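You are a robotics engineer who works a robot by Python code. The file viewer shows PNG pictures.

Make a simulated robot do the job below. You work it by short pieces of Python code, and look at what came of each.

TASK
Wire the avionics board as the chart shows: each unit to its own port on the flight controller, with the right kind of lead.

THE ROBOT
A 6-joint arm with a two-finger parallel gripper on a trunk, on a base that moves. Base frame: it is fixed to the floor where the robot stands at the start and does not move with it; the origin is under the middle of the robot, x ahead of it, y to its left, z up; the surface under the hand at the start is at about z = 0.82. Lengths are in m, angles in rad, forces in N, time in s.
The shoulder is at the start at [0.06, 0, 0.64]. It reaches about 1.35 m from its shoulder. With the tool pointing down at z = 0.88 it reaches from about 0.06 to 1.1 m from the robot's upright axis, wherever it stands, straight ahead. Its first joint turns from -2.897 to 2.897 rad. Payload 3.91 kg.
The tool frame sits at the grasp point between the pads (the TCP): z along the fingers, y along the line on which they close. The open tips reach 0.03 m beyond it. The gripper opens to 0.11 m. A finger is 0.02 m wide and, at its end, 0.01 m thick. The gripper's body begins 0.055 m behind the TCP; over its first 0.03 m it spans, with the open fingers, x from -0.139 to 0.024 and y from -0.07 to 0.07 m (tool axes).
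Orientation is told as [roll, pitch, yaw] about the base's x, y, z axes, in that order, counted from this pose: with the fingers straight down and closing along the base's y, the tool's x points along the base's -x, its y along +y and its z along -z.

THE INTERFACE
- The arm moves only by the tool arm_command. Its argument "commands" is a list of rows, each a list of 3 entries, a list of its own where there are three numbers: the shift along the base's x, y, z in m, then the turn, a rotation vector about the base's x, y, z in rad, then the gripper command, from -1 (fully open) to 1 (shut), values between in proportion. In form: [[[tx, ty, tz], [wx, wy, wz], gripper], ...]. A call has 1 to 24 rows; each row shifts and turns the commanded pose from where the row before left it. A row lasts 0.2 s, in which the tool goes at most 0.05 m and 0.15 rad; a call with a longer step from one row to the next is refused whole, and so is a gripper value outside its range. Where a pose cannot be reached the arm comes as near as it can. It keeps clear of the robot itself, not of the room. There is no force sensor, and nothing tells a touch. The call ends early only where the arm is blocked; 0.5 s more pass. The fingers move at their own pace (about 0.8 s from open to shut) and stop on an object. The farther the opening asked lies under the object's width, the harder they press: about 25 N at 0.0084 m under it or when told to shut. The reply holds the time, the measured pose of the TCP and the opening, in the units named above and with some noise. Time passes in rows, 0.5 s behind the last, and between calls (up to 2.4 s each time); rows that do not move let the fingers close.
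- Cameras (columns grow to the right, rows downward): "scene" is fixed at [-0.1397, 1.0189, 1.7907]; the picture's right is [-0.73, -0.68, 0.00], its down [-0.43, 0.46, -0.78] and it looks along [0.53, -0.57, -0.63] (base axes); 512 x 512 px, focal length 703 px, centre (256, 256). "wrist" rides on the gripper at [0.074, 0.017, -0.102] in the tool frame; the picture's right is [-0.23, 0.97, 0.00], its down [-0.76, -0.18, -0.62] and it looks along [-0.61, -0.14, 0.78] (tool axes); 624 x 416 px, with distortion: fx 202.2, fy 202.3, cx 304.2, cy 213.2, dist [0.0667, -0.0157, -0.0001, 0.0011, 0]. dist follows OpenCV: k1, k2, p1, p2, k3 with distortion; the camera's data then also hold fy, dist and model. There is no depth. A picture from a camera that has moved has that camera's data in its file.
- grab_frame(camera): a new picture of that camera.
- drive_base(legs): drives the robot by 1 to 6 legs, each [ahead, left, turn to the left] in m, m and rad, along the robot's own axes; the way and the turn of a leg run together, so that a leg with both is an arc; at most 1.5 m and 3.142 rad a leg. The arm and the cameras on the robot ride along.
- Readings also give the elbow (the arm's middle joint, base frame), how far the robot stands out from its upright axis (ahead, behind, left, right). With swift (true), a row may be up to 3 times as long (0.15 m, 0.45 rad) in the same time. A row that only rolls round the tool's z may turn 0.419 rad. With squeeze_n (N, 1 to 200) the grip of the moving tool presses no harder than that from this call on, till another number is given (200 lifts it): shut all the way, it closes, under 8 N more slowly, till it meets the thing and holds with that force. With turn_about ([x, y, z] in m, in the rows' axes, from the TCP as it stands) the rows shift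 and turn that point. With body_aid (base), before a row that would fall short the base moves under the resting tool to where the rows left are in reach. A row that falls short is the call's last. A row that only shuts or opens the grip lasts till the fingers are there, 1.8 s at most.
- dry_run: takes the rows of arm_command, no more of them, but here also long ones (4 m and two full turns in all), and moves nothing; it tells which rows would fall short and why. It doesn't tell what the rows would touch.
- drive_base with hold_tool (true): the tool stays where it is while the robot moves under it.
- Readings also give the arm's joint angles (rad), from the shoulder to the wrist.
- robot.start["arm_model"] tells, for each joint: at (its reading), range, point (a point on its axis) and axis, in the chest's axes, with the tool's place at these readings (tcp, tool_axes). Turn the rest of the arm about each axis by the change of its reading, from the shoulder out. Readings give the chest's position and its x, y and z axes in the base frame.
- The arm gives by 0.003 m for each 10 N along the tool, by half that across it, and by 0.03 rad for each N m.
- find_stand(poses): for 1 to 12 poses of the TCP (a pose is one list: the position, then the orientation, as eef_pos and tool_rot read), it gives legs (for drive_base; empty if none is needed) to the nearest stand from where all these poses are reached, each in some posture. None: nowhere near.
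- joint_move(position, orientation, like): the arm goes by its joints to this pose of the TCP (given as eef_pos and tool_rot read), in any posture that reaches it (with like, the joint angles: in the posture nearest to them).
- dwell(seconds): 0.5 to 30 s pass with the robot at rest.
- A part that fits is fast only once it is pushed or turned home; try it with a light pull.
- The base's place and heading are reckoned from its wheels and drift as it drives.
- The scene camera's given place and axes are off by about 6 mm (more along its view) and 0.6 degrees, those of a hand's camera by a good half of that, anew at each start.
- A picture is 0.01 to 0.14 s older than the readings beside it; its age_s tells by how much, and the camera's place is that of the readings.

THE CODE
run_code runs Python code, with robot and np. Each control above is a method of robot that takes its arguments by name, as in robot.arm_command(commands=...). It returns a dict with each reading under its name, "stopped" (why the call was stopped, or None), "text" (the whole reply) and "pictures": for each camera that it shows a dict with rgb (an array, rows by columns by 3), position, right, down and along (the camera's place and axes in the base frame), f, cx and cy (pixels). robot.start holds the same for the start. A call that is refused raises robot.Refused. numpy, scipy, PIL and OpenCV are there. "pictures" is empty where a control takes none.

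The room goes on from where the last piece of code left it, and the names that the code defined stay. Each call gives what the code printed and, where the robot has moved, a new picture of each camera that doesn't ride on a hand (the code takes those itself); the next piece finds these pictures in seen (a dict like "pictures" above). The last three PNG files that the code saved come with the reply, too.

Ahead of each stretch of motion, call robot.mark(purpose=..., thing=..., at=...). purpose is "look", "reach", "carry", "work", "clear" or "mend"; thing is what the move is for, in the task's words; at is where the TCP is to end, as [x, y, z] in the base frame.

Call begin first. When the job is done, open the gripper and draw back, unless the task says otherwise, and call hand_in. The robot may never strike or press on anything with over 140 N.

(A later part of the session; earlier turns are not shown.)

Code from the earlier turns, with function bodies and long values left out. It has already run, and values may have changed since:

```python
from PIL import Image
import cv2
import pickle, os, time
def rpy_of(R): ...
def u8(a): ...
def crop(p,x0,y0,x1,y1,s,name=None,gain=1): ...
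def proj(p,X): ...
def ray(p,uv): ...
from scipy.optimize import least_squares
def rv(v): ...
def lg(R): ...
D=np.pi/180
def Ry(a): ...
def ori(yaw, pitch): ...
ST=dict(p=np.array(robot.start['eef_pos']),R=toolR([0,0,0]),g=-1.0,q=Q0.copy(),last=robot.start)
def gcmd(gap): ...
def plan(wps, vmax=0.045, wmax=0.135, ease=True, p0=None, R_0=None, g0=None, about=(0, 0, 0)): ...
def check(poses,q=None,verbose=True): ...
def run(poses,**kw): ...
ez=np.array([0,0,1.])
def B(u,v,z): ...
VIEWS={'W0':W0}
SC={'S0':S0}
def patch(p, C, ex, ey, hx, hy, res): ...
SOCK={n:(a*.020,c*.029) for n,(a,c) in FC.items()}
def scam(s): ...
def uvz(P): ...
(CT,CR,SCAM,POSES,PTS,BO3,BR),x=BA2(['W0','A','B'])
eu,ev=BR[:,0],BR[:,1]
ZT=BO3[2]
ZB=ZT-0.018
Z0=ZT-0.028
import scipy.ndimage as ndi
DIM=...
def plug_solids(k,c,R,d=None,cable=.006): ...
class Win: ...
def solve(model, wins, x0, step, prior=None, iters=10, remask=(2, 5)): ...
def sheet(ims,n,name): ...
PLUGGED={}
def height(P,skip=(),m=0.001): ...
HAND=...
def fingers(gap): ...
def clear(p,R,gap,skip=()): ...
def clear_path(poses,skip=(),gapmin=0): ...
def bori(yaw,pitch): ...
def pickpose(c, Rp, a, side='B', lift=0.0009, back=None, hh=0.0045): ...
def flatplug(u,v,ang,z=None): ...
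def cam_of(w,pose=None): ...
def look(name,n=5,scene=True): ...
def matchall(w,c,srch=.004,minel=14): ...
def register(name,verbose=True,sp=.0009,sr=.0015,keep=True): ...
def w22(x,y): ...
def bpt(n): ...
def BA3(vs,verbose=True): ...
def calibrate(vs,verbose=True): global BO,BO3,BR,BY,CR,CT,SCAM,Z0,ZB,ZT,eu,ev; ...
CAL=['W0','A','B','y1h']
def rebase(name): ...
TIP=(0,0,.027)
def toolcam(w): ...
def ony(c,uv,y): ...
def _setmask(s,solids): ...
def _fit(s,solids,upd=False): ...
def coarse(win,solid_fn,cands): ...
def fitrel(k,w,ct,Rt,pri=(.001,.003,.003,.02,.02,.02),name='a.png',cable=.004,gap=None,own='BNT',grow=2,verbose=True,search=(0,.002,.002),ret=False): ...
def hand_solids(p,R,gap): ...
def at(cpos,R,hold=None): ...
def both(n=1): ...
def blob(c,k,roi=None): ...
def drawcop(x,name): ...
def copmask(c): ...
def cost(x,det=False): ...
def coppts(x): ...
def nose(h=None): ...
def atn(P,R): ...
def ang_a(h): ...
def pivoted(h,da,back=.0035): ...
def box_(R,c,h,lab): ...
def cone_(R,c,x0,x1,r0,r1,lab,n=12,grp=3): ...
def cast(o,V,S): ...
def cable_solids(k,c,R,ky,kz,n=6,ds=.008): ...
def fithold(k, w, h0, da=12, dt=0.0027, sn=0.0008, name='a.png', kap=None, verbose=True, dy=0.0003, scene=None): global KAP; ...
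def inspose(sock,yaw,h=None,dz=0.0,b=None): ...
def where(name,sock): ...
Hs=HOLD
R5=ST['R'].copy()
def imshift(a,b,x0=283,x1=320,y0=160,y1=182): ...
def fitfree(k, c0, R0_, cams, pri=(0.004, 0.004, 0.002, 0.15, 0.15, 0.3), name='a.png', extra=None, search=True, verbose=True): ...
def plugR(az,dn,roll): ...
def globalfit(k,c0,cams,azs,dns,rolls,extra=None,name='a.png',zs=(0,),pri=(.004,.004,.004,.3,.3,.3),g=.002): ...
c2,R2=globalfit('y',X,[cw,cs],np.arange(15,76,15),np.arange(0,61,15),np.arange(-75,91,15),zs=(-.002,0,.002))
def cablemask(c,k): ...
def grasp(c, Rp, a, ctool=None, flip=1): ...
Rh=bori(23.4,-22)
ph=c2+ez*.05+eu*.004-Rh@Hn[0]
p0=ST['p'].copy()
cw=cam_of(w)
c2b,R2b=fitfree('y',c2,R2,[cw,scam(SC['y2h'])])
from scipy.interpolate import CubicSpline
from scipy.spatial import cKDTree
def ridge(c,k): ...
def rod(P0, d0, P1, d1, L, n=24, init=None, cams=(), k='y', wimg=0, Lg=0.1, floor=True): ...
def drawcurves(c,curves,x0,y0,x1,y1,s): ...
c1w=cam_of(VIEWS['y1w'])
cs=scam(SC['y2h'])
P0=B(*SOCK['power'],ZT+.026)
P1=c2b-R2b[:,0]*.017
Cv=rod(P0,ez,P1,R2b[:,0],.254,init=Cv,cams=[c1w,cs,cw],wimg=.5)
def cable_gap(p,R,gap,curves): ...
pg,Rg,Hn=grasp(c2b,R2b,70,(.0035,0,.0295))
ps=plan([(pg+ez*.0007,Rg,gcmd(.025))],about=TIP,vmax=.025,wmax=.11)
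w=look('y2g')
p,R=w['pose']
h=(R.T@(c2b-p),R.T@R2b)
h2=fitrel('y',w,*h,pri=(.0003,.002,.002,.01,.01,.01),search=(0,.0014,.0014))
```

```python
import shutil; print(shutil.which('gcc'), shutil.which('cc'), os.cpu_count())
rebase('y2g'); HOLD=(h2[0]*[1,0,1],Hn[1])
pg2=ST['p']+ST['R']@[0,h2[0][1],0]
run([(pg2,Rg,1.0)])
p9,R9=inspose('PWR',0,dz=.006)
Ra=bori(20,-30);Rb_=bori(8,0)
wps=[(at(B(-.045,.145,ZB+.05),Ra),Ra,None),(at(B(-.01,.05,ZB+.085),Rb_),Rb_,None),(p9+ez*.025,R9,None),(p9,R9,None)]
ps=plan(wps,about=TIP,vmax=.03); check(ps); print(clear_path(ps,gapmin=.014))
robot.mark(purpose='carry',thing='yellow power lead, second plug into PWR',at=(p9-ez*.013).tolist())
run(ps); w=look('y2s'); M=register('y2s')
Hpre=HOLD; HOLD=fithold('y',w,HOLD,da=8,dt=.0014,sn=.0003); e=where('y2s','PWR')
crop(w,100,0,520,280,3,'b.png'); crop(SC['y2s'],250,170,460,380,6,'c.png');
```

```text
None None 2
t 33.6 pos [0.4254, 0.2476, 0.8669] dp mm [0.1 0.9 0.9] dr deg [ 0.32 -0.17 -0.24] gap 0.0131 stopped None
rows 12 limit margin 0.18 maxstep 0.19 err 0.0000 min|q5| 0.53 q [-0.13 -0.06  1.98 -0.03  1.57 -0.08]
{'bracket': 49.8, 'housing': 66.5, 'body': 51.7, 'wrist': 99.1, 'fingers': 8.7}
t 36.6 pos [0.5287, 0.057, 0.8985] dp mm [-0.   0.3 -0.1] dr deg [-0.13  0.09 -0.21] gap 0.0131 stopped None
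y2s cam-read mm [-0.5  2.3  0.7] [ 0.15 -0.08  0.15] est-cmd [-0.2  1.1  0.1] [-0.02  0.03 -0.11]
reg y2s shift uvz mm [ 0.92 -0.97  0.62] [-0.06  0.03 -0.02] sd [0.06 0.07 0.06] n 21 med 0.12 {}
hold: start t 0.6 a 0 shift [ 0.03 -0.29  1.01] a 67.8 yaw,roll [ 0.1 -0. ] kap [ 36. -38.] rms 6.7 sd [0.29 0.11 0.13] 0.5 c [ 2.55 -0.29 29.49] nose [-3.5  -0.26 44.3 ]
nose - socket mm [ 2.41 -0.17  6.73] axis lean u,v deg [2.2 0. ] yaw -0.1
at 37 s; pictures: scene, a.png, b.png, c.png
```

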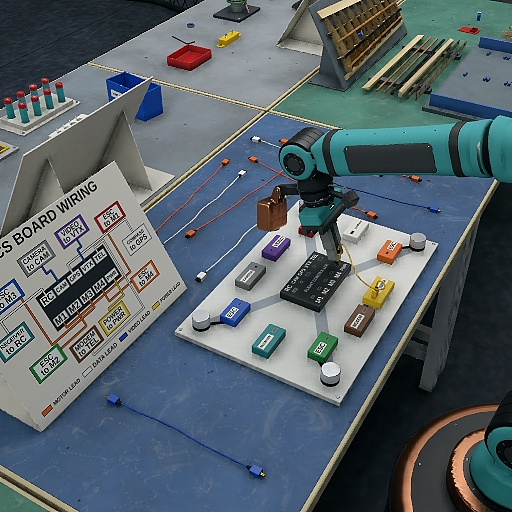

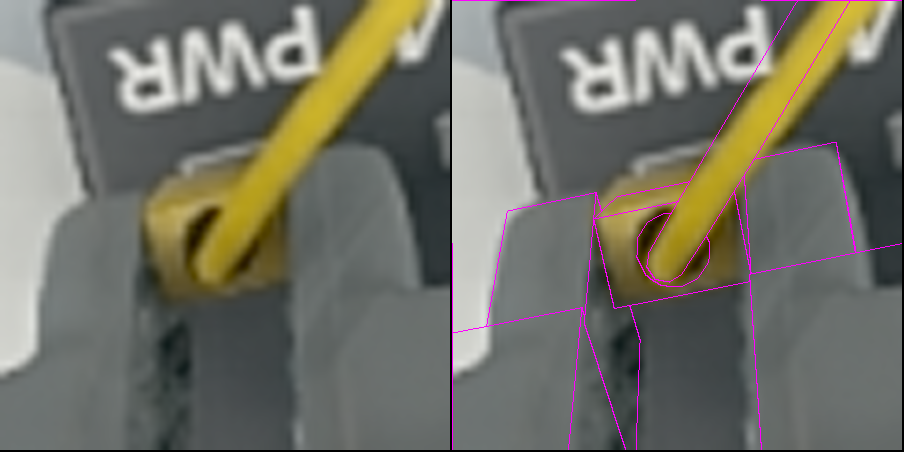

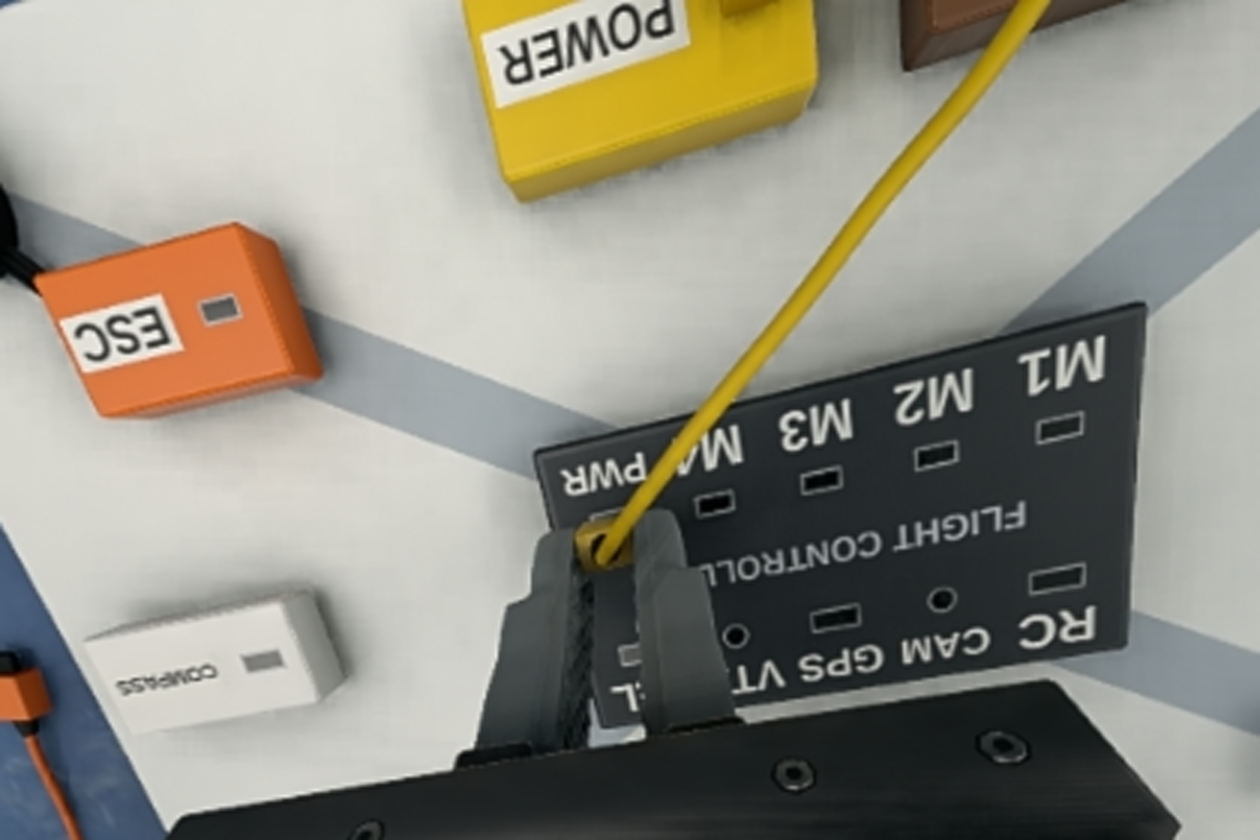

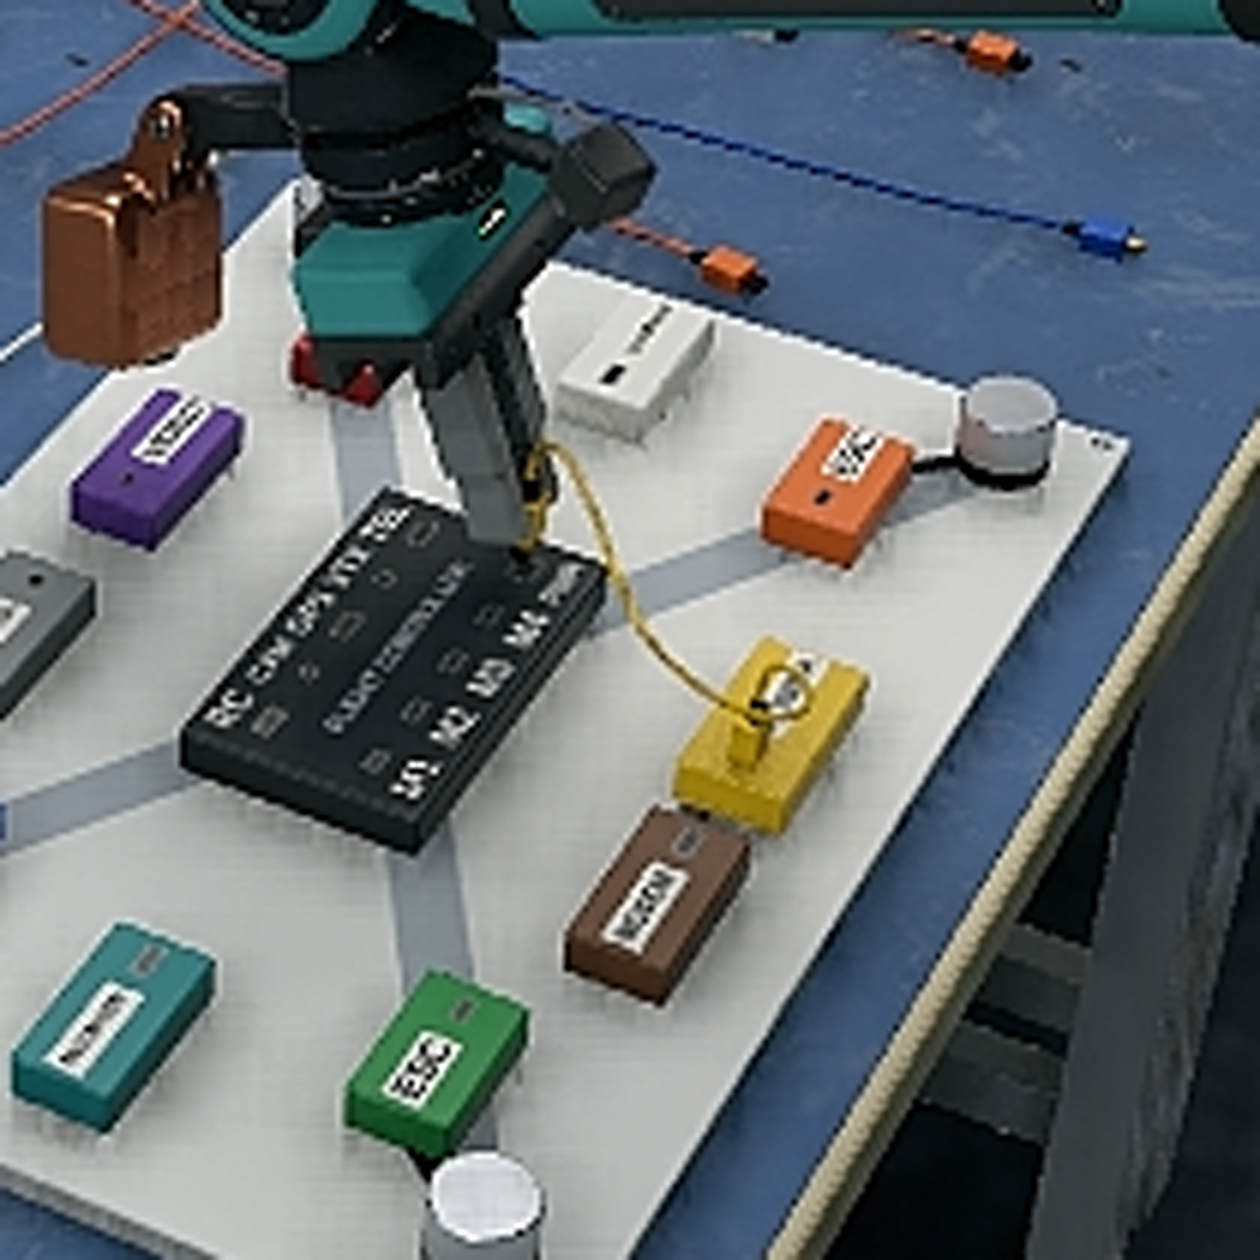

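```python
def rectview(w,h,name=None,s=22,solids=True,gain=None):
    # wrist picture round the held plug, turned so that the closing axis runs across
    c=toolcam(w); d=h[0]-CT; d/=np.linalg.norm(d); ex=np.array([0,1.,0]); ex=ex-d*(ex@d); ex/=np.linalg.norm(ex); ey=np.cross(d,ex)
    res=.00005; im=patch(c,h[0],ex,ey,.0125,.0125,res); g=gain or 235/np.percentile(im,99); im=u8(255*np.clip(im*g/255,0,1)**.8)
    im2=im.copy(); n=im.shape[0]//2
    def pj(P):
        v=P-CT; Q=CT+v*(((h[0]-CT)@d)/(v@d))[:,None]; return np.stack([(Q-h[0])@ex,(Q-h[0])@ey],1)/res+n
    k=h[2] if len(h)>2 else KIND; dd=DIM[k]
    for (x0,x1,wy,wz,col) in((-.009,.009,.007,.0045,(255,0,255)),(.009,.016,dd['nw']/2,dd['nt']/2,(0,255,255))):
        P=pj(np.array([h[0]+h[1]@[x,a*wy,b*wz] for x in(x0,x1) for a in(-1,1) for b in(-1,1)]))
        for i in range(8):
            for b in(1,2,4):
                if not i&b: cv2.line(im2,tuple(P[i].astype(int).tolist()),tuple(P[i|b].astype(int).tolist()),col,1,cv2.LINE_AA)
    P=pj(np.array([h[0]+h[1]@[-.009,.0036*np.cos(t),.0036*np.sin(t)] for t in np.arange(24)*np.pi/12])); cv2.polylines(im2,[P.astype(np.int32)],True,(0,255,0),1,cv2.LINE_AA)
    out=np.hstack([im,im2])
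    if name: Image.fromarray(out).save(name)
    return out
KIND='y'; w=look('y2s',12); M=register('y2s')
HOLD=fithold('y',w,HOLD,da=4,dt=.0007,sn=.0003,kap=KAP,name=None); rectview(w,HOLD,'a.png'); e=where('y2s','PWR')
```

```text
y2s cam-read mm [-0.5  2.3  0.7] [ 0.15 -0.08  0.15] est-cmd [-0.2  1.1  0.1] [-0.02  0.03 -0.11]
reg y2s shift uvz mm [ 0.92 -0.97  0.62] [-0.06  0.03 -0.02] sd [0.06 0.07 0.06] n 21 med 0.12 {}
hold: start t 0.6 a 0 shift [ 0.05 -0.35  0.67] a 65.7 yaw,roll [ 0.  -0.1] kap [ 41. -40.] rms 6.7 sd [0.29 0.11 0.12] 0.5 c [ 1.91 -0.35 29.29] nose [-4.68 -0.34 43.87]
nose - socket mm [ 3.66 -0.26  6.73] axis lean u,v deg [ 4.2 -0. ] yaw -0.0
at 37 s; pictures: a.png
```

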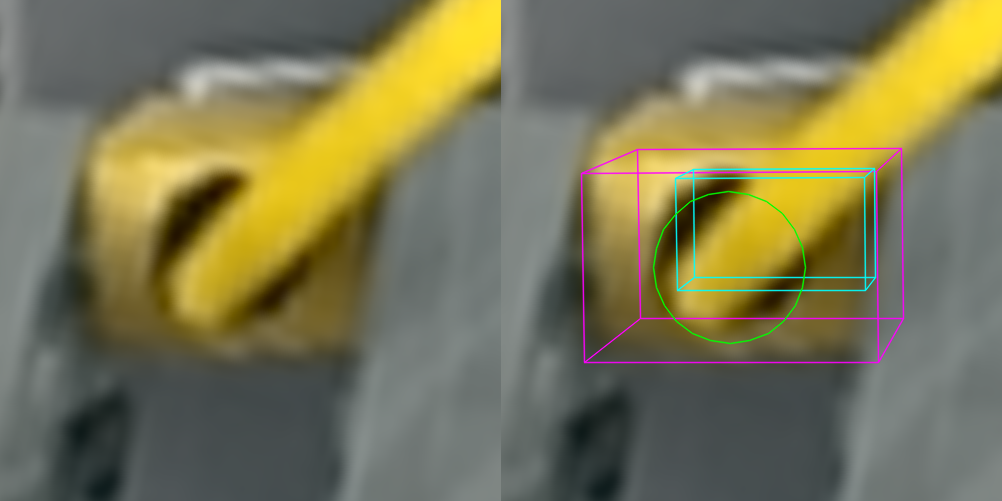

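```python
def _fit(s,solids,upd=False):
    cov=s.cover(solids); cols=[]; lam=[]
    for n,a in cov.items():
        am=a[s.m][:,None]
        if n=='bg': cols.append(am*s.Bb); lam+=[.03]*s.K; continue
        cols.append(am); lam.append(.03)
        if (n[0] in 'FG' or (n[0]=='B' and s.grad)) and am.sum()>3:
            X=s.xx[s.m][:,None];Y=s.yy[s.m][:,None]; mx=(am*X).sum()/am.sum(); my=(am*Y).sum()/am.sum()
            cols+=[am*(X-mx)*s.w/10,am*(Y-my)*s.h/10]; lam+=[.3,.3]
    A=np.hstack(cols); y=s.img[s.m]; Aw=A*s.wt[:,None]; mu=y.mean(0); y=y-mu
    co=np.linalg.solve(Aw.T@Aw+np.diag(lam),Aw.T@(y*s.wt[:,None])); e=A@co-y
    if upd: n_=np.linalg.norm(e,axis=1); s.wt=(1/np.sqrt(1+(n_/max(14,1.5*np.median(n_)))**2)).astype(np.float32)
    return (e*s.wt[:,None]).ravel()
Win.fit=_fit; Win.grad=False; Win.synth=property(lambda s:s.img)
def fithold(k,w,h0,da=8,dt=.002,sn=.0002,name='a.png',kap=None,verbose=True,dy=.0003,sa=.1):
    global KAP,KIND; KIND=k
    ct,Rt=h0[:2]; ct=ct*[1,0,1]+[0,YOFF,0]; n0=Rt[:,0]*[1,0,1]; n0/=np.linalg.norm(n0); t0=np.cross(n0,[0,1,0]); ey=np.array([0,1.,0])
    F0=np.stack([n0,ey,t0],1); roll=np.round(np.arctan2(Rt[:,1]@t0,Rt[:,1]@ey)/(np.pi/2))*np.pi/2; RR=rv([roll,0,0])
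    c=toolcam(w); H=hand_solids(np.zeros(3),np.eye(3),w['gap']*.4+.6*((.014 if abs(np.cos(roll))>.5 else .009)-.0013))[1:]
    def pose(x): return ct+n0*x[0]+ey*x[1]+t0*x[2],F0@Ry(x[3])
    def cab(x): p,R=pose(x); return cable_solids(k,p,R,x[4],x[5])
    def body(x): p,R=pose(x); return plug_solids(k,p,R@RR,cable=0)+H
    def var(x,**kw):
        out=[x.copy()]
        for i,vals in kw.items():
            i=int(i[1:]); out=[np.r_[o[:i],v,o[i+1:]] for o in out for v in vals]
        return out
    x0=np.zeros(6); x0[4:6]=(0,-20) if kap is None else kap
    win=Win(c,body(x0),ct,grow=7,ss=2,rad=.021); win.grad=True
    x0=coarse(win,lambda x:body(x)+cab(x),var(x0,i4=np.arange(-50,51,10),i5=np.arange(-50,31,10)))[0]
    x0=coarse(win,lambda x:body(x)+cab(x),var(x0,i4=x0[4]+np.arange(-6,7,3),i5=x0[5]+np.arange(-6,7,3)))[0]; KAP=x0[4:6]
    cm=win.cover(body(x0)+cab(x0)).get('C0',np.zeros((win.h,win.w)))>.5; cm=ndi.binary_dilation(cm,iterations=2)
    user=np.ones(c['rgb'].shape[:2],bool); user[win.y0:win.y1,win.x0:win.x1]=~cm
    win=Win(c,body(x0),ct,grow=5,ss=3,rad=.021,mask=user); win.grad=True
    cands=var(x0,i2=np.arange(-dt,dt+1e-9,.0004) if dt else [0],i3=np.arange(-da,da+1e-9,2)*D if da else [0])
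    _,cs=coarse(win,body,cands); cs=cs+np.array([(x[3]/sa)**2*15 for x in cands]); x0=cands[int(np.argmin(cs))]
    win=Win(c,body(x0),ct,grow=2,ss=5,rad=.021,mask=user); win.grad=True
    x,e,sd=solve(lambda x:[body(x)],[win],x0[:4],[.0006,.00015,.00015,.012],np.array([sn,dy,.002,.1]),iters=6,remask=(9,))
    p,R=pose(x); h=(p,R@RR)
    if verbose: print('hold: start t %.1f a %.0f'%(x0[2]*1e3,x0[3]/D),'shift',(x[:3]*1e3).round(2),'a %.1f'%ang_a(h),'rms %.1f'%e,'sd',(sd[2]*1e3).round(2),(sd[3]/D).round(1),'c',(p*1e3).round(2),'nose',(nose(h)*1e3).round(2))
    if name: rectview(w,h,name)
    return h
YOFF=-.0003
t=time.time(); HOLD=fithold('y',w,Hpre); print(time.time()-t); e=where('y2s','PWR')
Ht=(np.array([.008,0,.0322]),Hs[1])
ims=[]
for nm in('y1s','y1u'):
    h=fithold('y',VIEWS[nm],Ht,name=None); ims.append(rectview(VIEWS[nm],h)); p,R=VIEWS[nm]['pose']; print((uvz(p+R@nose(h))-np.r_[SOCK['power'],ZT])*1e3)
Image.fromarray(np.hstack(ims)).resize((1336,334)).save('b.png')
```

```text
hold: start t -0.4 a 8 shift [ 0.02  0.2  -0.48] a 78.4 rms 4.9 sd 0.14 0.7 c [ 3.96 -0.1  29.99] nose [ 0.73 -0.1  45.66]
3.2083816528320312
nose - socket mm [-2.04 -0.    6.91] axis lean u,v deg [-8.4 -0. ] yaw -0.1
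hold: start t -1.2 a 2 shift [ 0.04  0.15 -1.12] a 82.3 rms 4.7 sd 0.11 0.6 c [ 9.1  -0.15 32.42] nose [ 6.96 -0.15 48.28]
[-0.5909  0.0606  5.8832]
hold: start t -0.8 a -2 shift [ 0.04  0.13 -0.7 ] a 79.0 rms 4.1 sd 0.17 0.8 c [ 8.69 -0.17 32.35] nose [ 5.62 -0.17 48.06]
[-0.1055 -0.0336 -7.6475]
at 37 s; pictures: a.png, b.png
```

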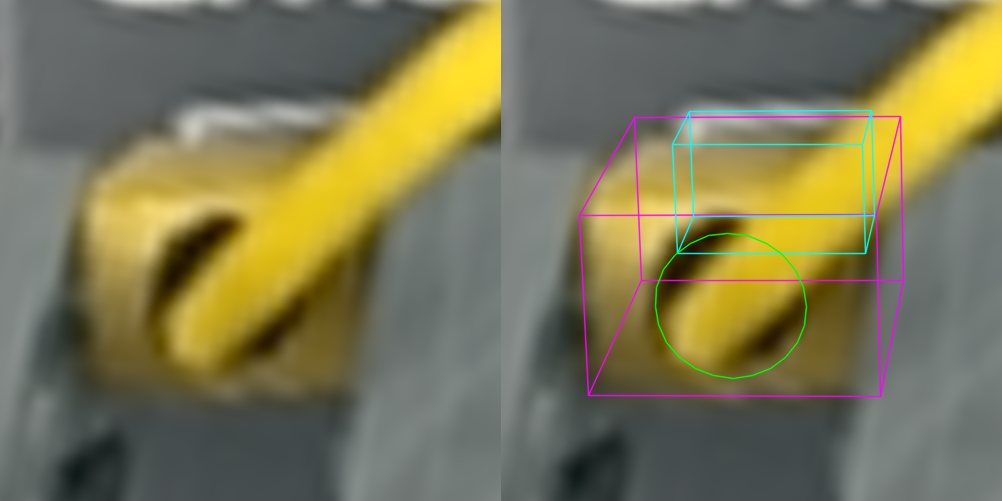

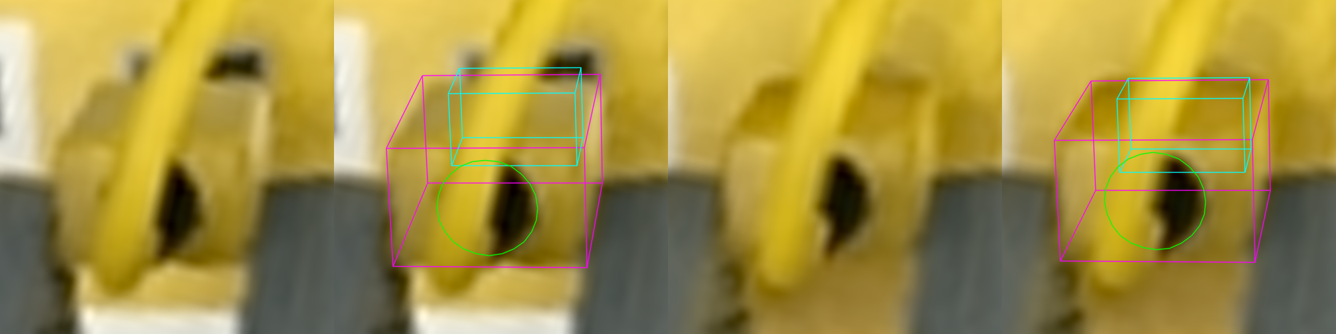

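```python
CM=np.array([[1,1,1]/np.sqrt(3),[1,-1,0]/np.sqrt(2),[1,1,-2]/np.sqrt(6)]).astype(np.float32)
LUMW=1.0
_init0=Win.__init__ if not hasattr(Win,'_i0') else Win._i0
Win._i0=_init0
def _init(s,*a,**k):
    Win._i0(s,*a,**k); s.raw=s.img; s.img=(s.img@CM.T)*np.array([LUMW,1.3,1.3] if LUMW<1 else [1,1,1],np.float32)
Win.__init__=_init
def _show(s,solids,size=300):
    k=size/max(s.h,s.w); a=u8(255*(np.clip(cv2.resize(s.raw,None,fx=k,fy=k,interpolation=cv2.INTER_CUBIC),0,255)/255)**.7)
    h,w=a.shape[:2]; X,Y=np.meshgrid(s.x0-.5+(np.arange(w)+.5)/k,s.y0-.5+(np.arange(h)+.5)/k)
    lab,nm=cast(s.c['position'],ray(s.c,np.stack([X,Y],-1)).reshape(-1,3).astype(np.float32),solids); lab=lab.reshape(h,w)
    e=(lab!=np.roll(lab,1,0))|(lab!=np.roll(lab,1,1)); b=a.copy(); b[e]=(255,0,255)
    o=np.zeros((size+2,2*size+4,3),np.uint8)
    for j,i in enumerate((a,b)): o[:i.shape[0],j*(size+2):j*(size+2)+i.shape[1]]=i
    return o
Win.show=_show
for LUMW in(.5,.1,.25):
    h=fithold('y',w,Hpre,name='a.png' if LUMW==.25 else None)
HOLD=h; e=where('y2s','PWR'); LUMW=1.0
```

```text
hold: start t -0.4 a 8 shift [ 0.02  0.16 -0.51] a 78.1 rms 4.1 sd 0.13 0.8 c [ 3.99 -0.14 30.  ] nose [ 0.69 -0.14 45.66]
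hold: start t -0.4 a 8 shift [ 0.02  0.1  -0.47] a 78.0 rms 3.1 sd 0.25 1.4 c [ 3.95 -0.2  29.99] nose [ 0.61 -0.2  45.64]
hold: start t -0.4 a 8 shift [ 0.02  0.12 -0.5 ] a 78.1 rms 3.4 sd 0.18 1.0 c [ 3.98 -0.18 30.  ] nose [ 0.68 -0.18 45.65]
nose - socket mm [-1.98 -0.08  6.9 ] axis lean u,v deg [-8.1 -0. ] yaw -0.1
at 37 s; pictures: a.png
```

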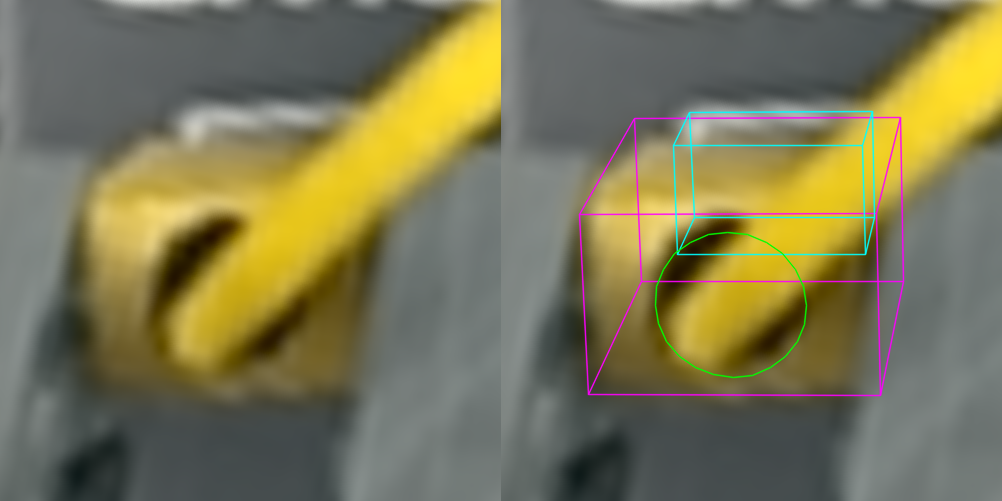

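```python
def rectframe(h):
    d=h[0]-CT; d/=np.linalg.norm(d); ex=np.array([0,1.,0]); ex=ex-d*(ex@d); ex/=np.linalg.norm(ex); return d,ex,np.cross(d,ex)
def rpj(h,P):
    d,ex,ey=rectframe(h); v=np.atleast_2d(P)-CT; Q=CT+v*(((h[0]-CT)@d)/(v@d))[:,None]; return np.stack([(Q-h[0])@ex,(Q-h[0])@ey],1)/.00005+250
def profile(w,h,x0,x1,y0,y1,step=7):
    d,ex,ey=rectframe(h); im=patch(toolcam(w),h[0],ex,ey,.0125,.0125,.00005)[:,x0:x1].mean(1)
    print('x',x0,x1,' '.join('%d:%d/%d'%(y,im[y].mean(),im[y].max()-im[y].min()) for y in range(y0,y1,step)))
def byhand(h,front=None,rear=None,rearA=None,rearB=None,a=None,fronttop=None,x=None):
    # rows in the rectified picture: front edge of the camera-side face, centre/edges of the rear face
    n0=h[1][:,0]; t0=np.cross(n0,[0,1,0]); ht=.0045 if abs(h[1][1,1])>.5 else .007
    def mk(z):
        Rn=rv(np.array([0,z[1],0]))@h[1]; return (h[0]+t0*z[0]+np.array([0,z[2],0]),Rn)
    def f(z):
        c,R=mk(z); n=R[:,0]; t=np.cross(n,[0,1,0]); r=[z[2]/.001*.1]
        for val,P in((front,c+n*.009-t*ht),(rear,c-n*.009),(rearA,c-n*.009-t*ht),(rearB,c-n*.009+t*ht),(fronttop,c+n*.009+t*ht)):
            if val is not None: r.append((rpj(h,P)[0,1]-val)/4)
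        if x is not None: r.append((rpj(h,c-n*.009)[0,0]-x)/4)
        r.append((ang_a((c,R))-(a[0] if a else ang_a(h)))/(a[1] if a else 30)); return r
    s=least_squares(f,[0,0,0],x_scale=[.001,.05,.001]); hn=mk(s.x); print('by hand: a %.1f'%ang_a(hn),'c',(hn[0]*1e3).round(2),'nose',(nose(hn)*1e3).round(2),'res',s.fun.round(1)); return hn
profile(w,HOLD,150,172,100,240); profile(w,HOLD,195,240,90,240); profile(w,HOLD,110,145,340,430); profile(w,HOLD,250,330,340,430)
```

```text
x 150 172 100:52/3 107:51/2 114:51/2 121:50/4 128:47/9 135:58/19 142:77/28 149:92/40 156:93/49 163:90/60 170:90/70 177:90/79 184:88/89 191:88/96 198:101/101 205:119/102 212:128/101 219:126/97 226:120/90 233:111/83
x 195 240 90:42/3 97:45/3 104:69/2 111:102/2 118:117/5 125:106/8 132:91/17 139:85/25 146:83/37 153:82/47 160:82/58 167:83/67 174:84/76 181:85/83 188:89/87 195:102/88 202:113/85 209:100/77 216:66/64 223:34/50 230:21/42 237:23/43
x 110 145 340:47/44 347:44/43 354:43/41 361:43/39 368:43/35 375:40/30 382:36/24 389:35/16 396:35/10 403:37/6 410:37/3 417:36/3 424:35/4
x 250 330 340:31/38 347:33/39 354:38/41 361:45/43 368:49/42 375:50/39 382:49/34 389:45/26 396:38/17 403:34/9 410:34/4 417:36/3 424:37/4
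at 37 s; pictures: none, as the robot has not moved
```

```python
HOLD=byhand(HOLD,front=140,rearA=201,rearB=388); e=where('y2s','PWR')
CAL.append('y2s'); rebase('y2s')
p4,R4=inspose('PWR',0,dz=.001); p5,_=inspose('PWR',0,dz=-.004)
robot.mark(purpose='work',thing='push the yellow plug into PWR',at=(p5-ez*.003).tolist())
run([((ST['p']+p4)/2*[0,0,1]+p4*[1,1,0],R4,1.0),(p4,R4,1.0),((p4+p5)/2,R4,1.0),(p5,R4,1.0)]); w=look('y2t'); M=register('y2t'); e=where('y2t','PWR')
rectview(w,HOLD,'a.png');
```

```text
by hand: a 72.4 c [ 3.59  0.08 29.92] nose [-1.26  0.08 45.16] res [ 0.   0.   0.1 -0.1 -0.2]
nose - socket mm [0.   0.17 6.69] axis lean u,v deg [-2.4 -0.1] yaw -0.1
t 37.7 pos [0.5256, 0.057, 0.8897] dp mm [-2.2  0.6  0.4] dr deg [ 0.2   0.11 -0.09] gap 0.0131 stopped None
y2t cam-read mm [ 1.4 -0.3  0.9] [-0.1  -0.05 -0.14] est-cmd [-1.7  0.5  0.8] [ 0.13  0.08 -0.19]
reg y2t shift uvz mm [ 0.8  -0.82  0.45] [ 0.02 -0.01  0.04] sd [0.05 0.06 0.05] n 21 med 0.13 {}
nose - socket mm [-0.88  0.12 -2.78] axis lean u,v deg [-0.   0.2] yaw -0.2
at 38 s; pictures: scene, a.png
```

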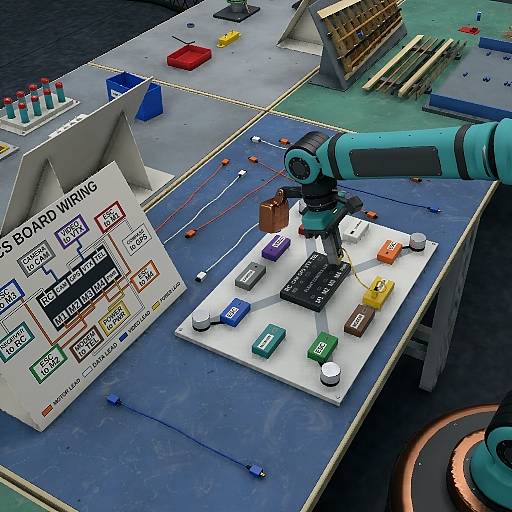

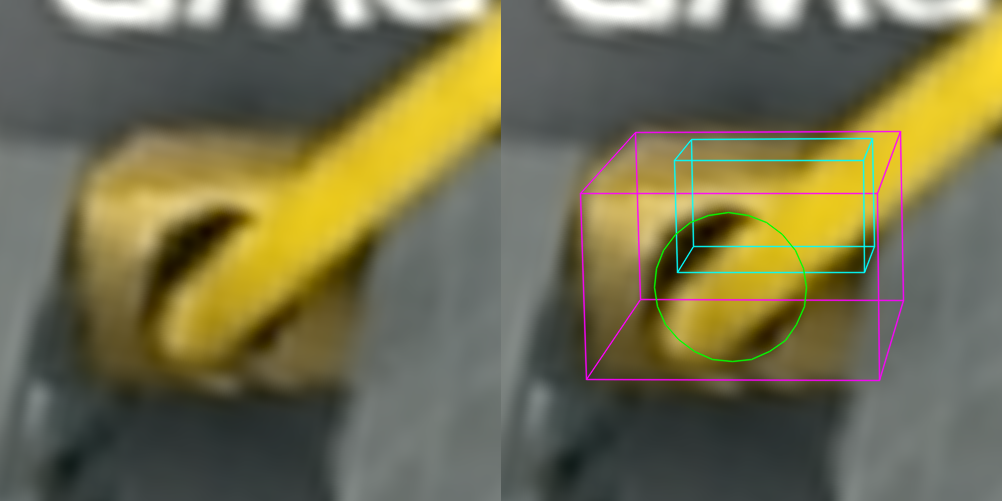

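```python
CAL.append('y2t'); rebase('y2t'); p5=ST['p']+eu*.0005; R5=ST['R'].copy()
run([(p5-ez*.003,R5,1.0),(p5-ez*.006,R5,1.0),(p5-ez*.009,R5,1.0)]); w=look('y2u'); M=register('y2u'); e=where('y2u','PWR')
rectview(w,HOLD,'a.png');
```

```text
t 38.4 pos [0.5262, 0.0564, 0.8847] dp mm [-1.3  0.   3.2] dr deg [-0.15  0.46  0.15] gap 0.0131 stopped None
y2u cam-read mm [ 1.3 -0.2  0.3] [-0.06 -0.2  -0.16] est-cmd [-0.9 -0.   3.4] [-0.19  0.32  0.04]
reg y2u shift uvz mm [ 0.83 -0.14  0.67] [ 0.03  0.03 -0.02] sd [0.05 0.06 0.05] n 21 med 0.14 {}
nose - socket mm [-0.69  0.07 -7.67] axis lean u,v deg [-0.4  0.1] yaw -0.1
at 38 s; pictures: scene, a.png
```

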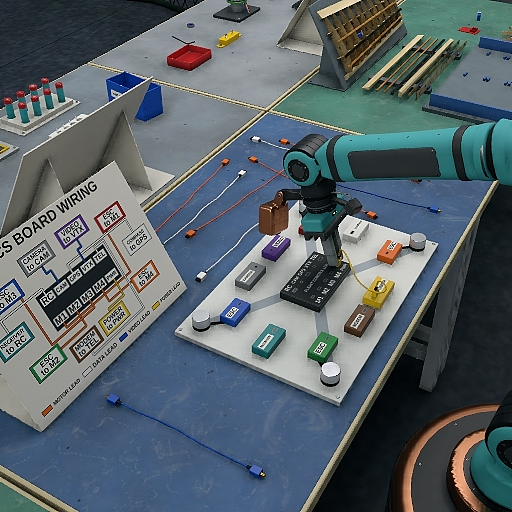

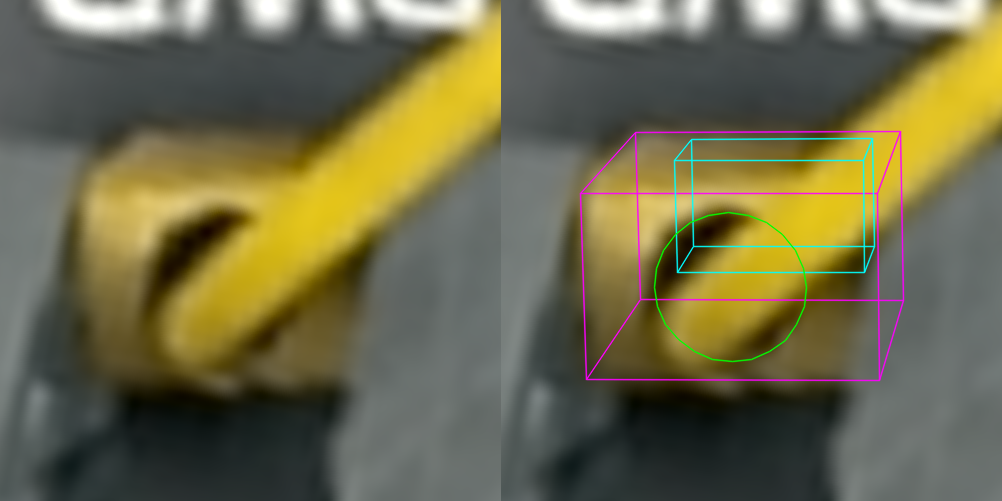

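```python
robot.mark(purpose='work',thing='light pull on the yellow plug in PWR',at=(ST['p']+ez*.0105).tolist())
p0=ST['p'].copy()
run([(p0+ez*.004,R5,1.0),(p0+ez*.006,R5,1.0),(p0+ez*.008,R5,1.0),(p0+ez*.0105,R5,1.0)],squeeze_n=1.5); w=look('y2w'); M=register('y2w'); e=where('y2w','PWR')
def seated(sock,pose,up=0.0):
    p,R=pose; Rp=np.stack([-ez,ev,np.cross(-ez,ev)],1); Rt=R.T@Rp
    if Rt[1,1]<-.5: Rt=Rt@np.diag([1,-1,-1])
    return (R.T@(B(*SOCK[sock],ZT+.009+up)-p),Rt)
a=rectview(w,HOLD); b=rectview(w,seated('PWR',w['pose']))
Image.fromarray(np.hstack([a,b[:,501:]])).save('a.png')
sheet([crop(SC[k],322,240,358,276,12) for k in('y2s','y2u','y2w')],3,'c.png')
```

```text
t 39.5 pos [0.5281, 0.0575, 0.8886] dp mm [ 0.6  1.1 -3.4] dr deg [-0.03 -0.33 -0.  ] gap 0.0138 stopped None
y2w cam-read mm [-1.5 -0.6 -0.9] [ 0.03 -0.08  0.09] est-cmd [ 0.   0.9 -3.7] [-0.01 -0.39  0.06]
reg y2w shift uvz mm [-0.57 -0.57  0.14] [-0.03  0.01  0.01] sd [0.05 0.06 0.05] n 21 med 0.13 {}
nose - socket mm [-0.45  0.34 -4.9 ] axis lean u,v deg [0.3 0. ] yaw -0.1
at 40 s; pictures: scene, a.png, c.png
```

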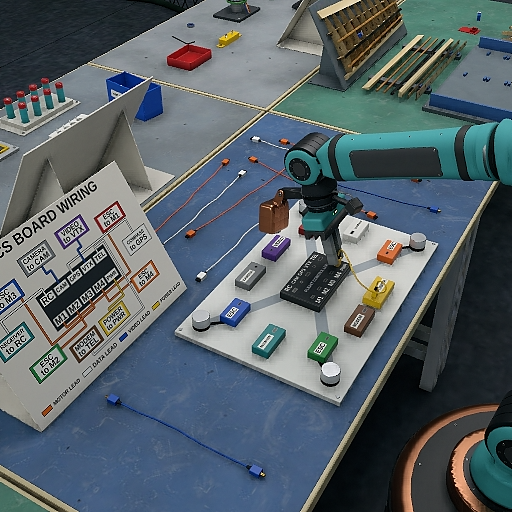

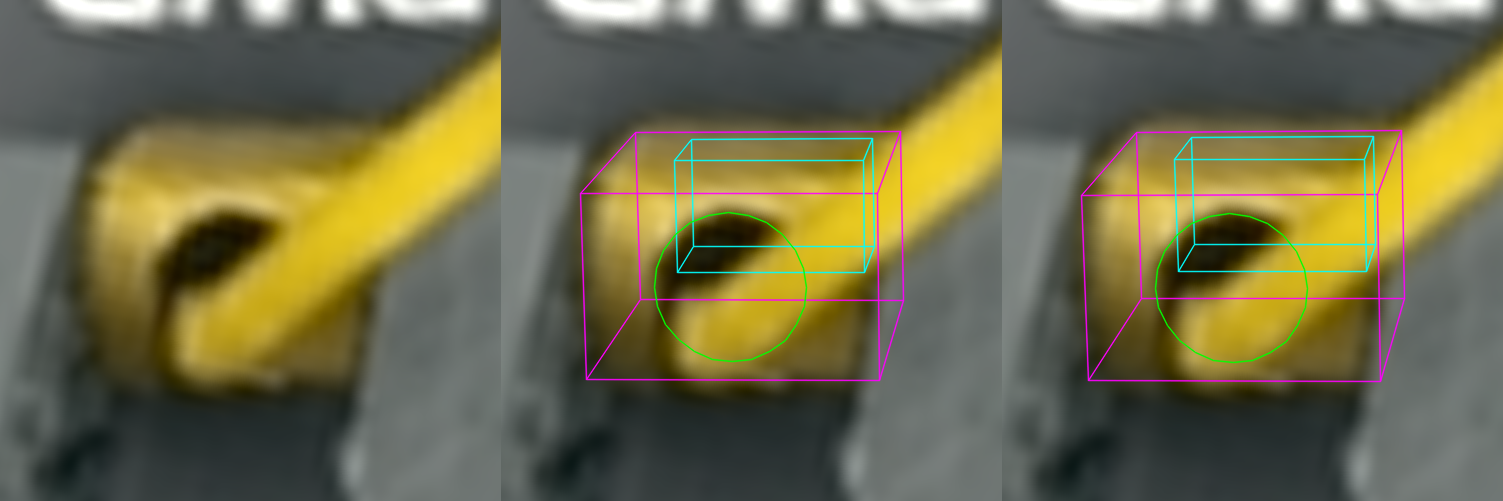

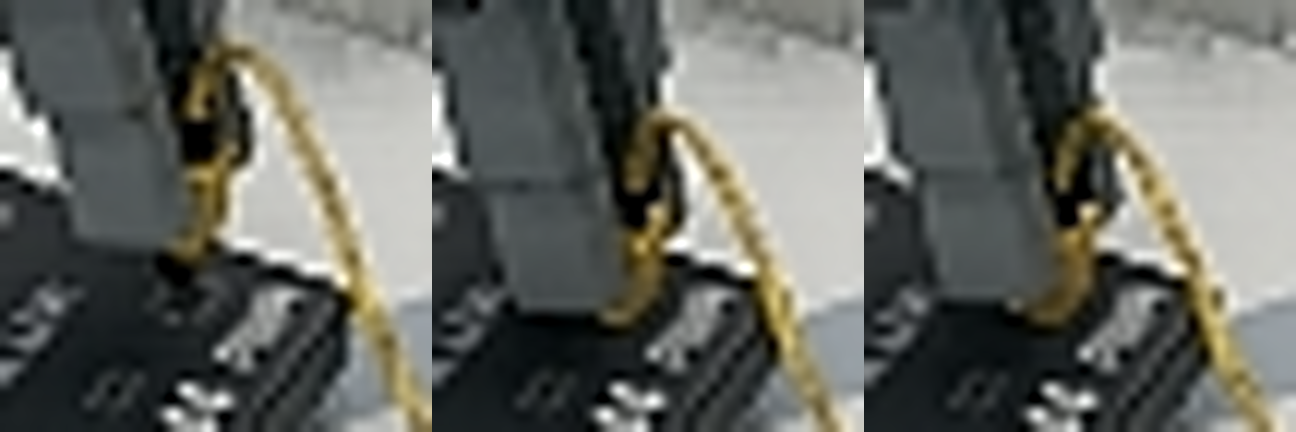

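```python
PLUGGED['PWR']='y'
def smooth(wps,vmax=.045,wmax=.135,rad=.35,**kw):
    # polyline with rounded corners
    P=[kw.get('p0',ST['p'])]+[np.array(w[0],float) for w in wps]; Rs=[kw.get('R_0',ST['R'])]+[w[1] for w in wps]; G=[kw.get('g0',ST['g'])]
    for w in wps: G.append(G[-1] if w[2] is None else w[2])
    def mix(a,b,f): return (a[0]+f*(b[0]-a[0]),rv(f*lg(b[1]@a[1].T))@a[1],a[2]+f*(b[2]-a[2]))
    W=list(zip(P,Rs,G)); out=[]
    for i in range(1,len(W)-1):
        l0,l1=np.linalg.norm(P[i]-P[i-1]),np.linalg.norm(P[i+1]-P[i]); r=rad*min(l0,l1)
        a=mix(W[i],W[i-1],r/max(l0,1e-6)); b=mix(W[i],W[i+1],r/max(l1,1e-6))
        out+=[mix(mix(a,W[i],f),mix(W[i],b,f),f) for f in(0,.25,.5,.75,1)]
    return plan(out+[W[-1]],vmax=vmax,wmax=wmax,**kw)
def go(ps,skip=(),gapmin=0,minc=0.0,**kw):
    q,mm,mj,me=check(ps,verbose=False); c=clear_path(ps,skip,gapmin); print('rows',len(ps),'margin %.2f step %.2f err %.4f'%(mm,mj,me),c)
    if mm<0.02 or me>1e-3 or min(c.values())<minc: raise RuntimeError('unsafe path')
    return run(ps,**kw)
def hoverpose(c,Rp,tilt=25,h=.055):
    n=Rp[:,0]; R=ori(np.arctan2(n[1],n[0])/D,-tilt); return c+ez*h-R@[.004,0,.029],R
def letgo(sock,gap=.0205,up=.035,dz=0.0,dv=0.0):
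    # open, then rise
    p,R=ST['p']+ez*dz,ST['R']; robot.mark(purpose='clear',thing='plug in '+sock,at=(p+ez*up).tolist())
    return [(p,R,gcmd(gap)),(p+R[:,1]*dv,R,gcmd(gap)),(p+R[:,1]*dv+ez*.012-R[:,0]*.002,R,gcmd(gap))]
cS=scam(SC['y2w'])
c3,R3=fitfree('o',*flatplug(.346,-.500,0),[cS],pri=(.005,.005,.0002,.005,.005,.1),name=None)
ph,Rh=hoverpose(c3,R3)
rebase('y2w'); ST['p']=ST['p']+ez*.003
l=letgo('PWR',dz=-.002); p0,R_0,g0=l[-1]
run(l,squeeze_n=200)
robot.mark(purpose='reach',thing='orange motor lead for M4, first plug',at=(c3+ez*.025).tolist())
go(smooth([(p0+ez*.05+eu*.03,R_0,None),(B(.15,-.25,.98),bori(0,0),gcmd(.024)),(ph,Rh,gcmd(.024))],about=TIP))
w=look('o1h'); cw=cam_of(w)
c3,R3=fitfree('o',c3,R3,[cw,scam(SC['o1h'])],pri=(.005,.005,.001,.005,.005,.2))
crop(w,0,0,624,300,2,'b.png');
```

```text
free o uv [ 344.6 -501.1] above board -7.5 table 4.5 az -1.5 nose down -0.0 roll 0.0 rms 7.1 sd [0.41 0.44 0.19] [0.3 0.3 2.2]
t 40.6 pos [0.5299, 0.0585, 0.8982] dp mm [ 0.9  1.5 -2.6] dr deg [ 0.06  0.06 -0.08] gap 0.0212 stopped None
rows 15 margin 0.39 step 0.09 err 0.0000 {'bracket': 66.4, 'housing': 137.8, 'body': 102.6, 'wrist': 171.8, 'fingers': 25.7}
t 44.9 pos [0.9587, -0.3014, 0.9037] dp mm [-0.   0.4 -3.6] dr deg [0.03 0.14 0.15] gap 0.0235 stopped None
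o1h cam-read mm [0.2 2.2 0.1] [0.09 0.12 0.02] est-cmd [ 0.   1.1 -3.5] [0.09 0.23 0.17]
free o uv [ 345.5 -501.2] above board -7.5 table 4.5 az 0.0 nose down -0.0 roll 0.0 rms 4.6 sd [0.22 0.08 0.23] [0.3 0.2 0.3]
at 45 s; pictures: scene, a.png, b.png
```

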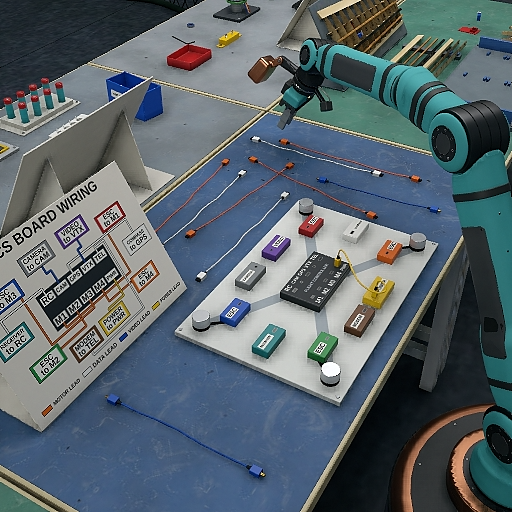

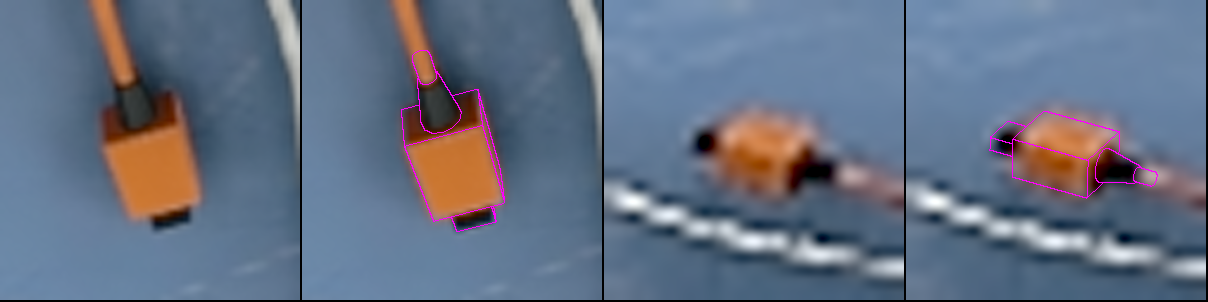

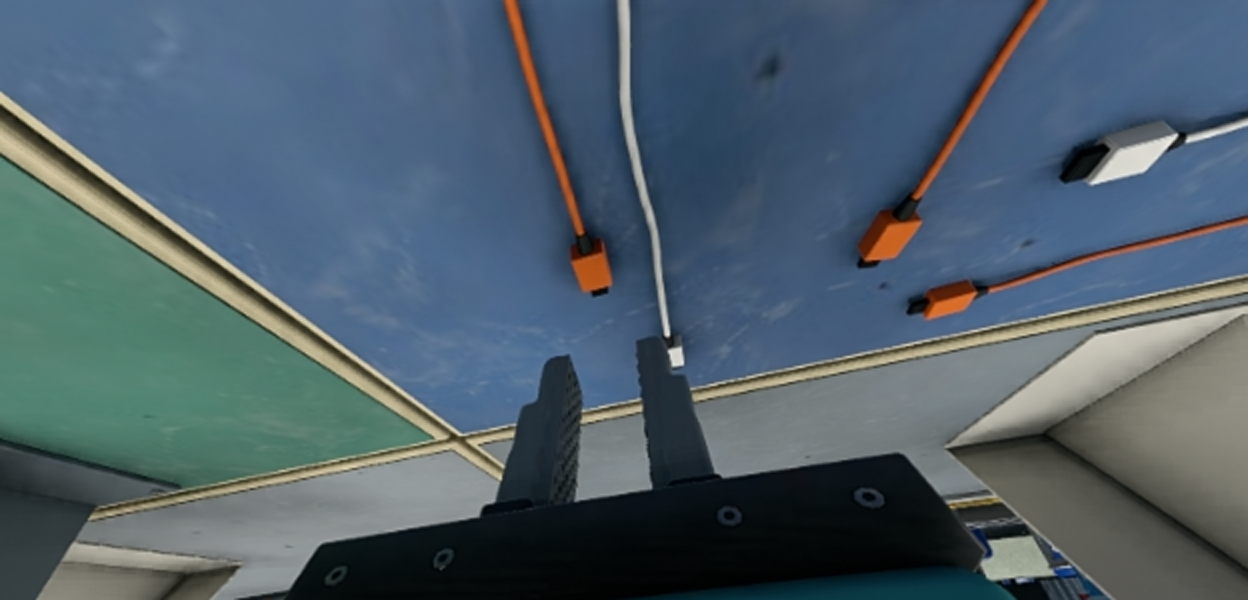

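```python
def descend(k,c,Rp,name,a=45,back=.005,gap=.022,lift=.0011,hh=.0045):
    global PG,HN
    pg,Rg=pickpose(c,Rp,a,lift=lift,back=back,hh=hh); PG=(pg,Rg); HN=(Rg.T@(c-pg),Rg.T@Rp)
    go(plan([(pg,Rg,gcmd(gap))],about=TIP,vmax=.022,wmax=.11),minc=-.5)
    w=look(name,scene=False); p,R=w['pose']; h=(R.T@(c-p),R.T@Rp)
    h2=fitrel(k,w,*h,pri=(.0003,.003,.003,.005,.005,.02),search=(0,.002,.002),name=None,verbose=False)
    global KIND; KIND=k; rectview(w,h2,'a.png')
    d=HN[1].T@(h2[0]-HN[0]); print('plug off its planned place (along, across, up) mm',(d*1e3).round(2)); return h2
rebase('o1h'); h2=descend('o',c3,R3,'o1g')
```

```text
rows 5 margin 1.02 step 0.15 err 0.0000 {'bracket': 135.1, 'housing': 34.8, 'body': 51.0, 'wrist': 80.7, 'fingers': 1.1}
t 46.6 pos [0.9498, -0.3037, 0.8496] dp mm [0.7 0.5 0.7] dr deg [ 0.11  0.05 -0.21] gap 0.022 stopped None
o1g cam-read mm [-0.1 -0.1  1.3] [-0.02 -0.17 -0.08] est-cmd [0.6 0.5 1.2] [ 0.1  -0.07 -0.27]
plug off its planned place (along, across, up) mm [-0.65  0.98 -1.18]
at 47 s; pictures: scene, a.png
```

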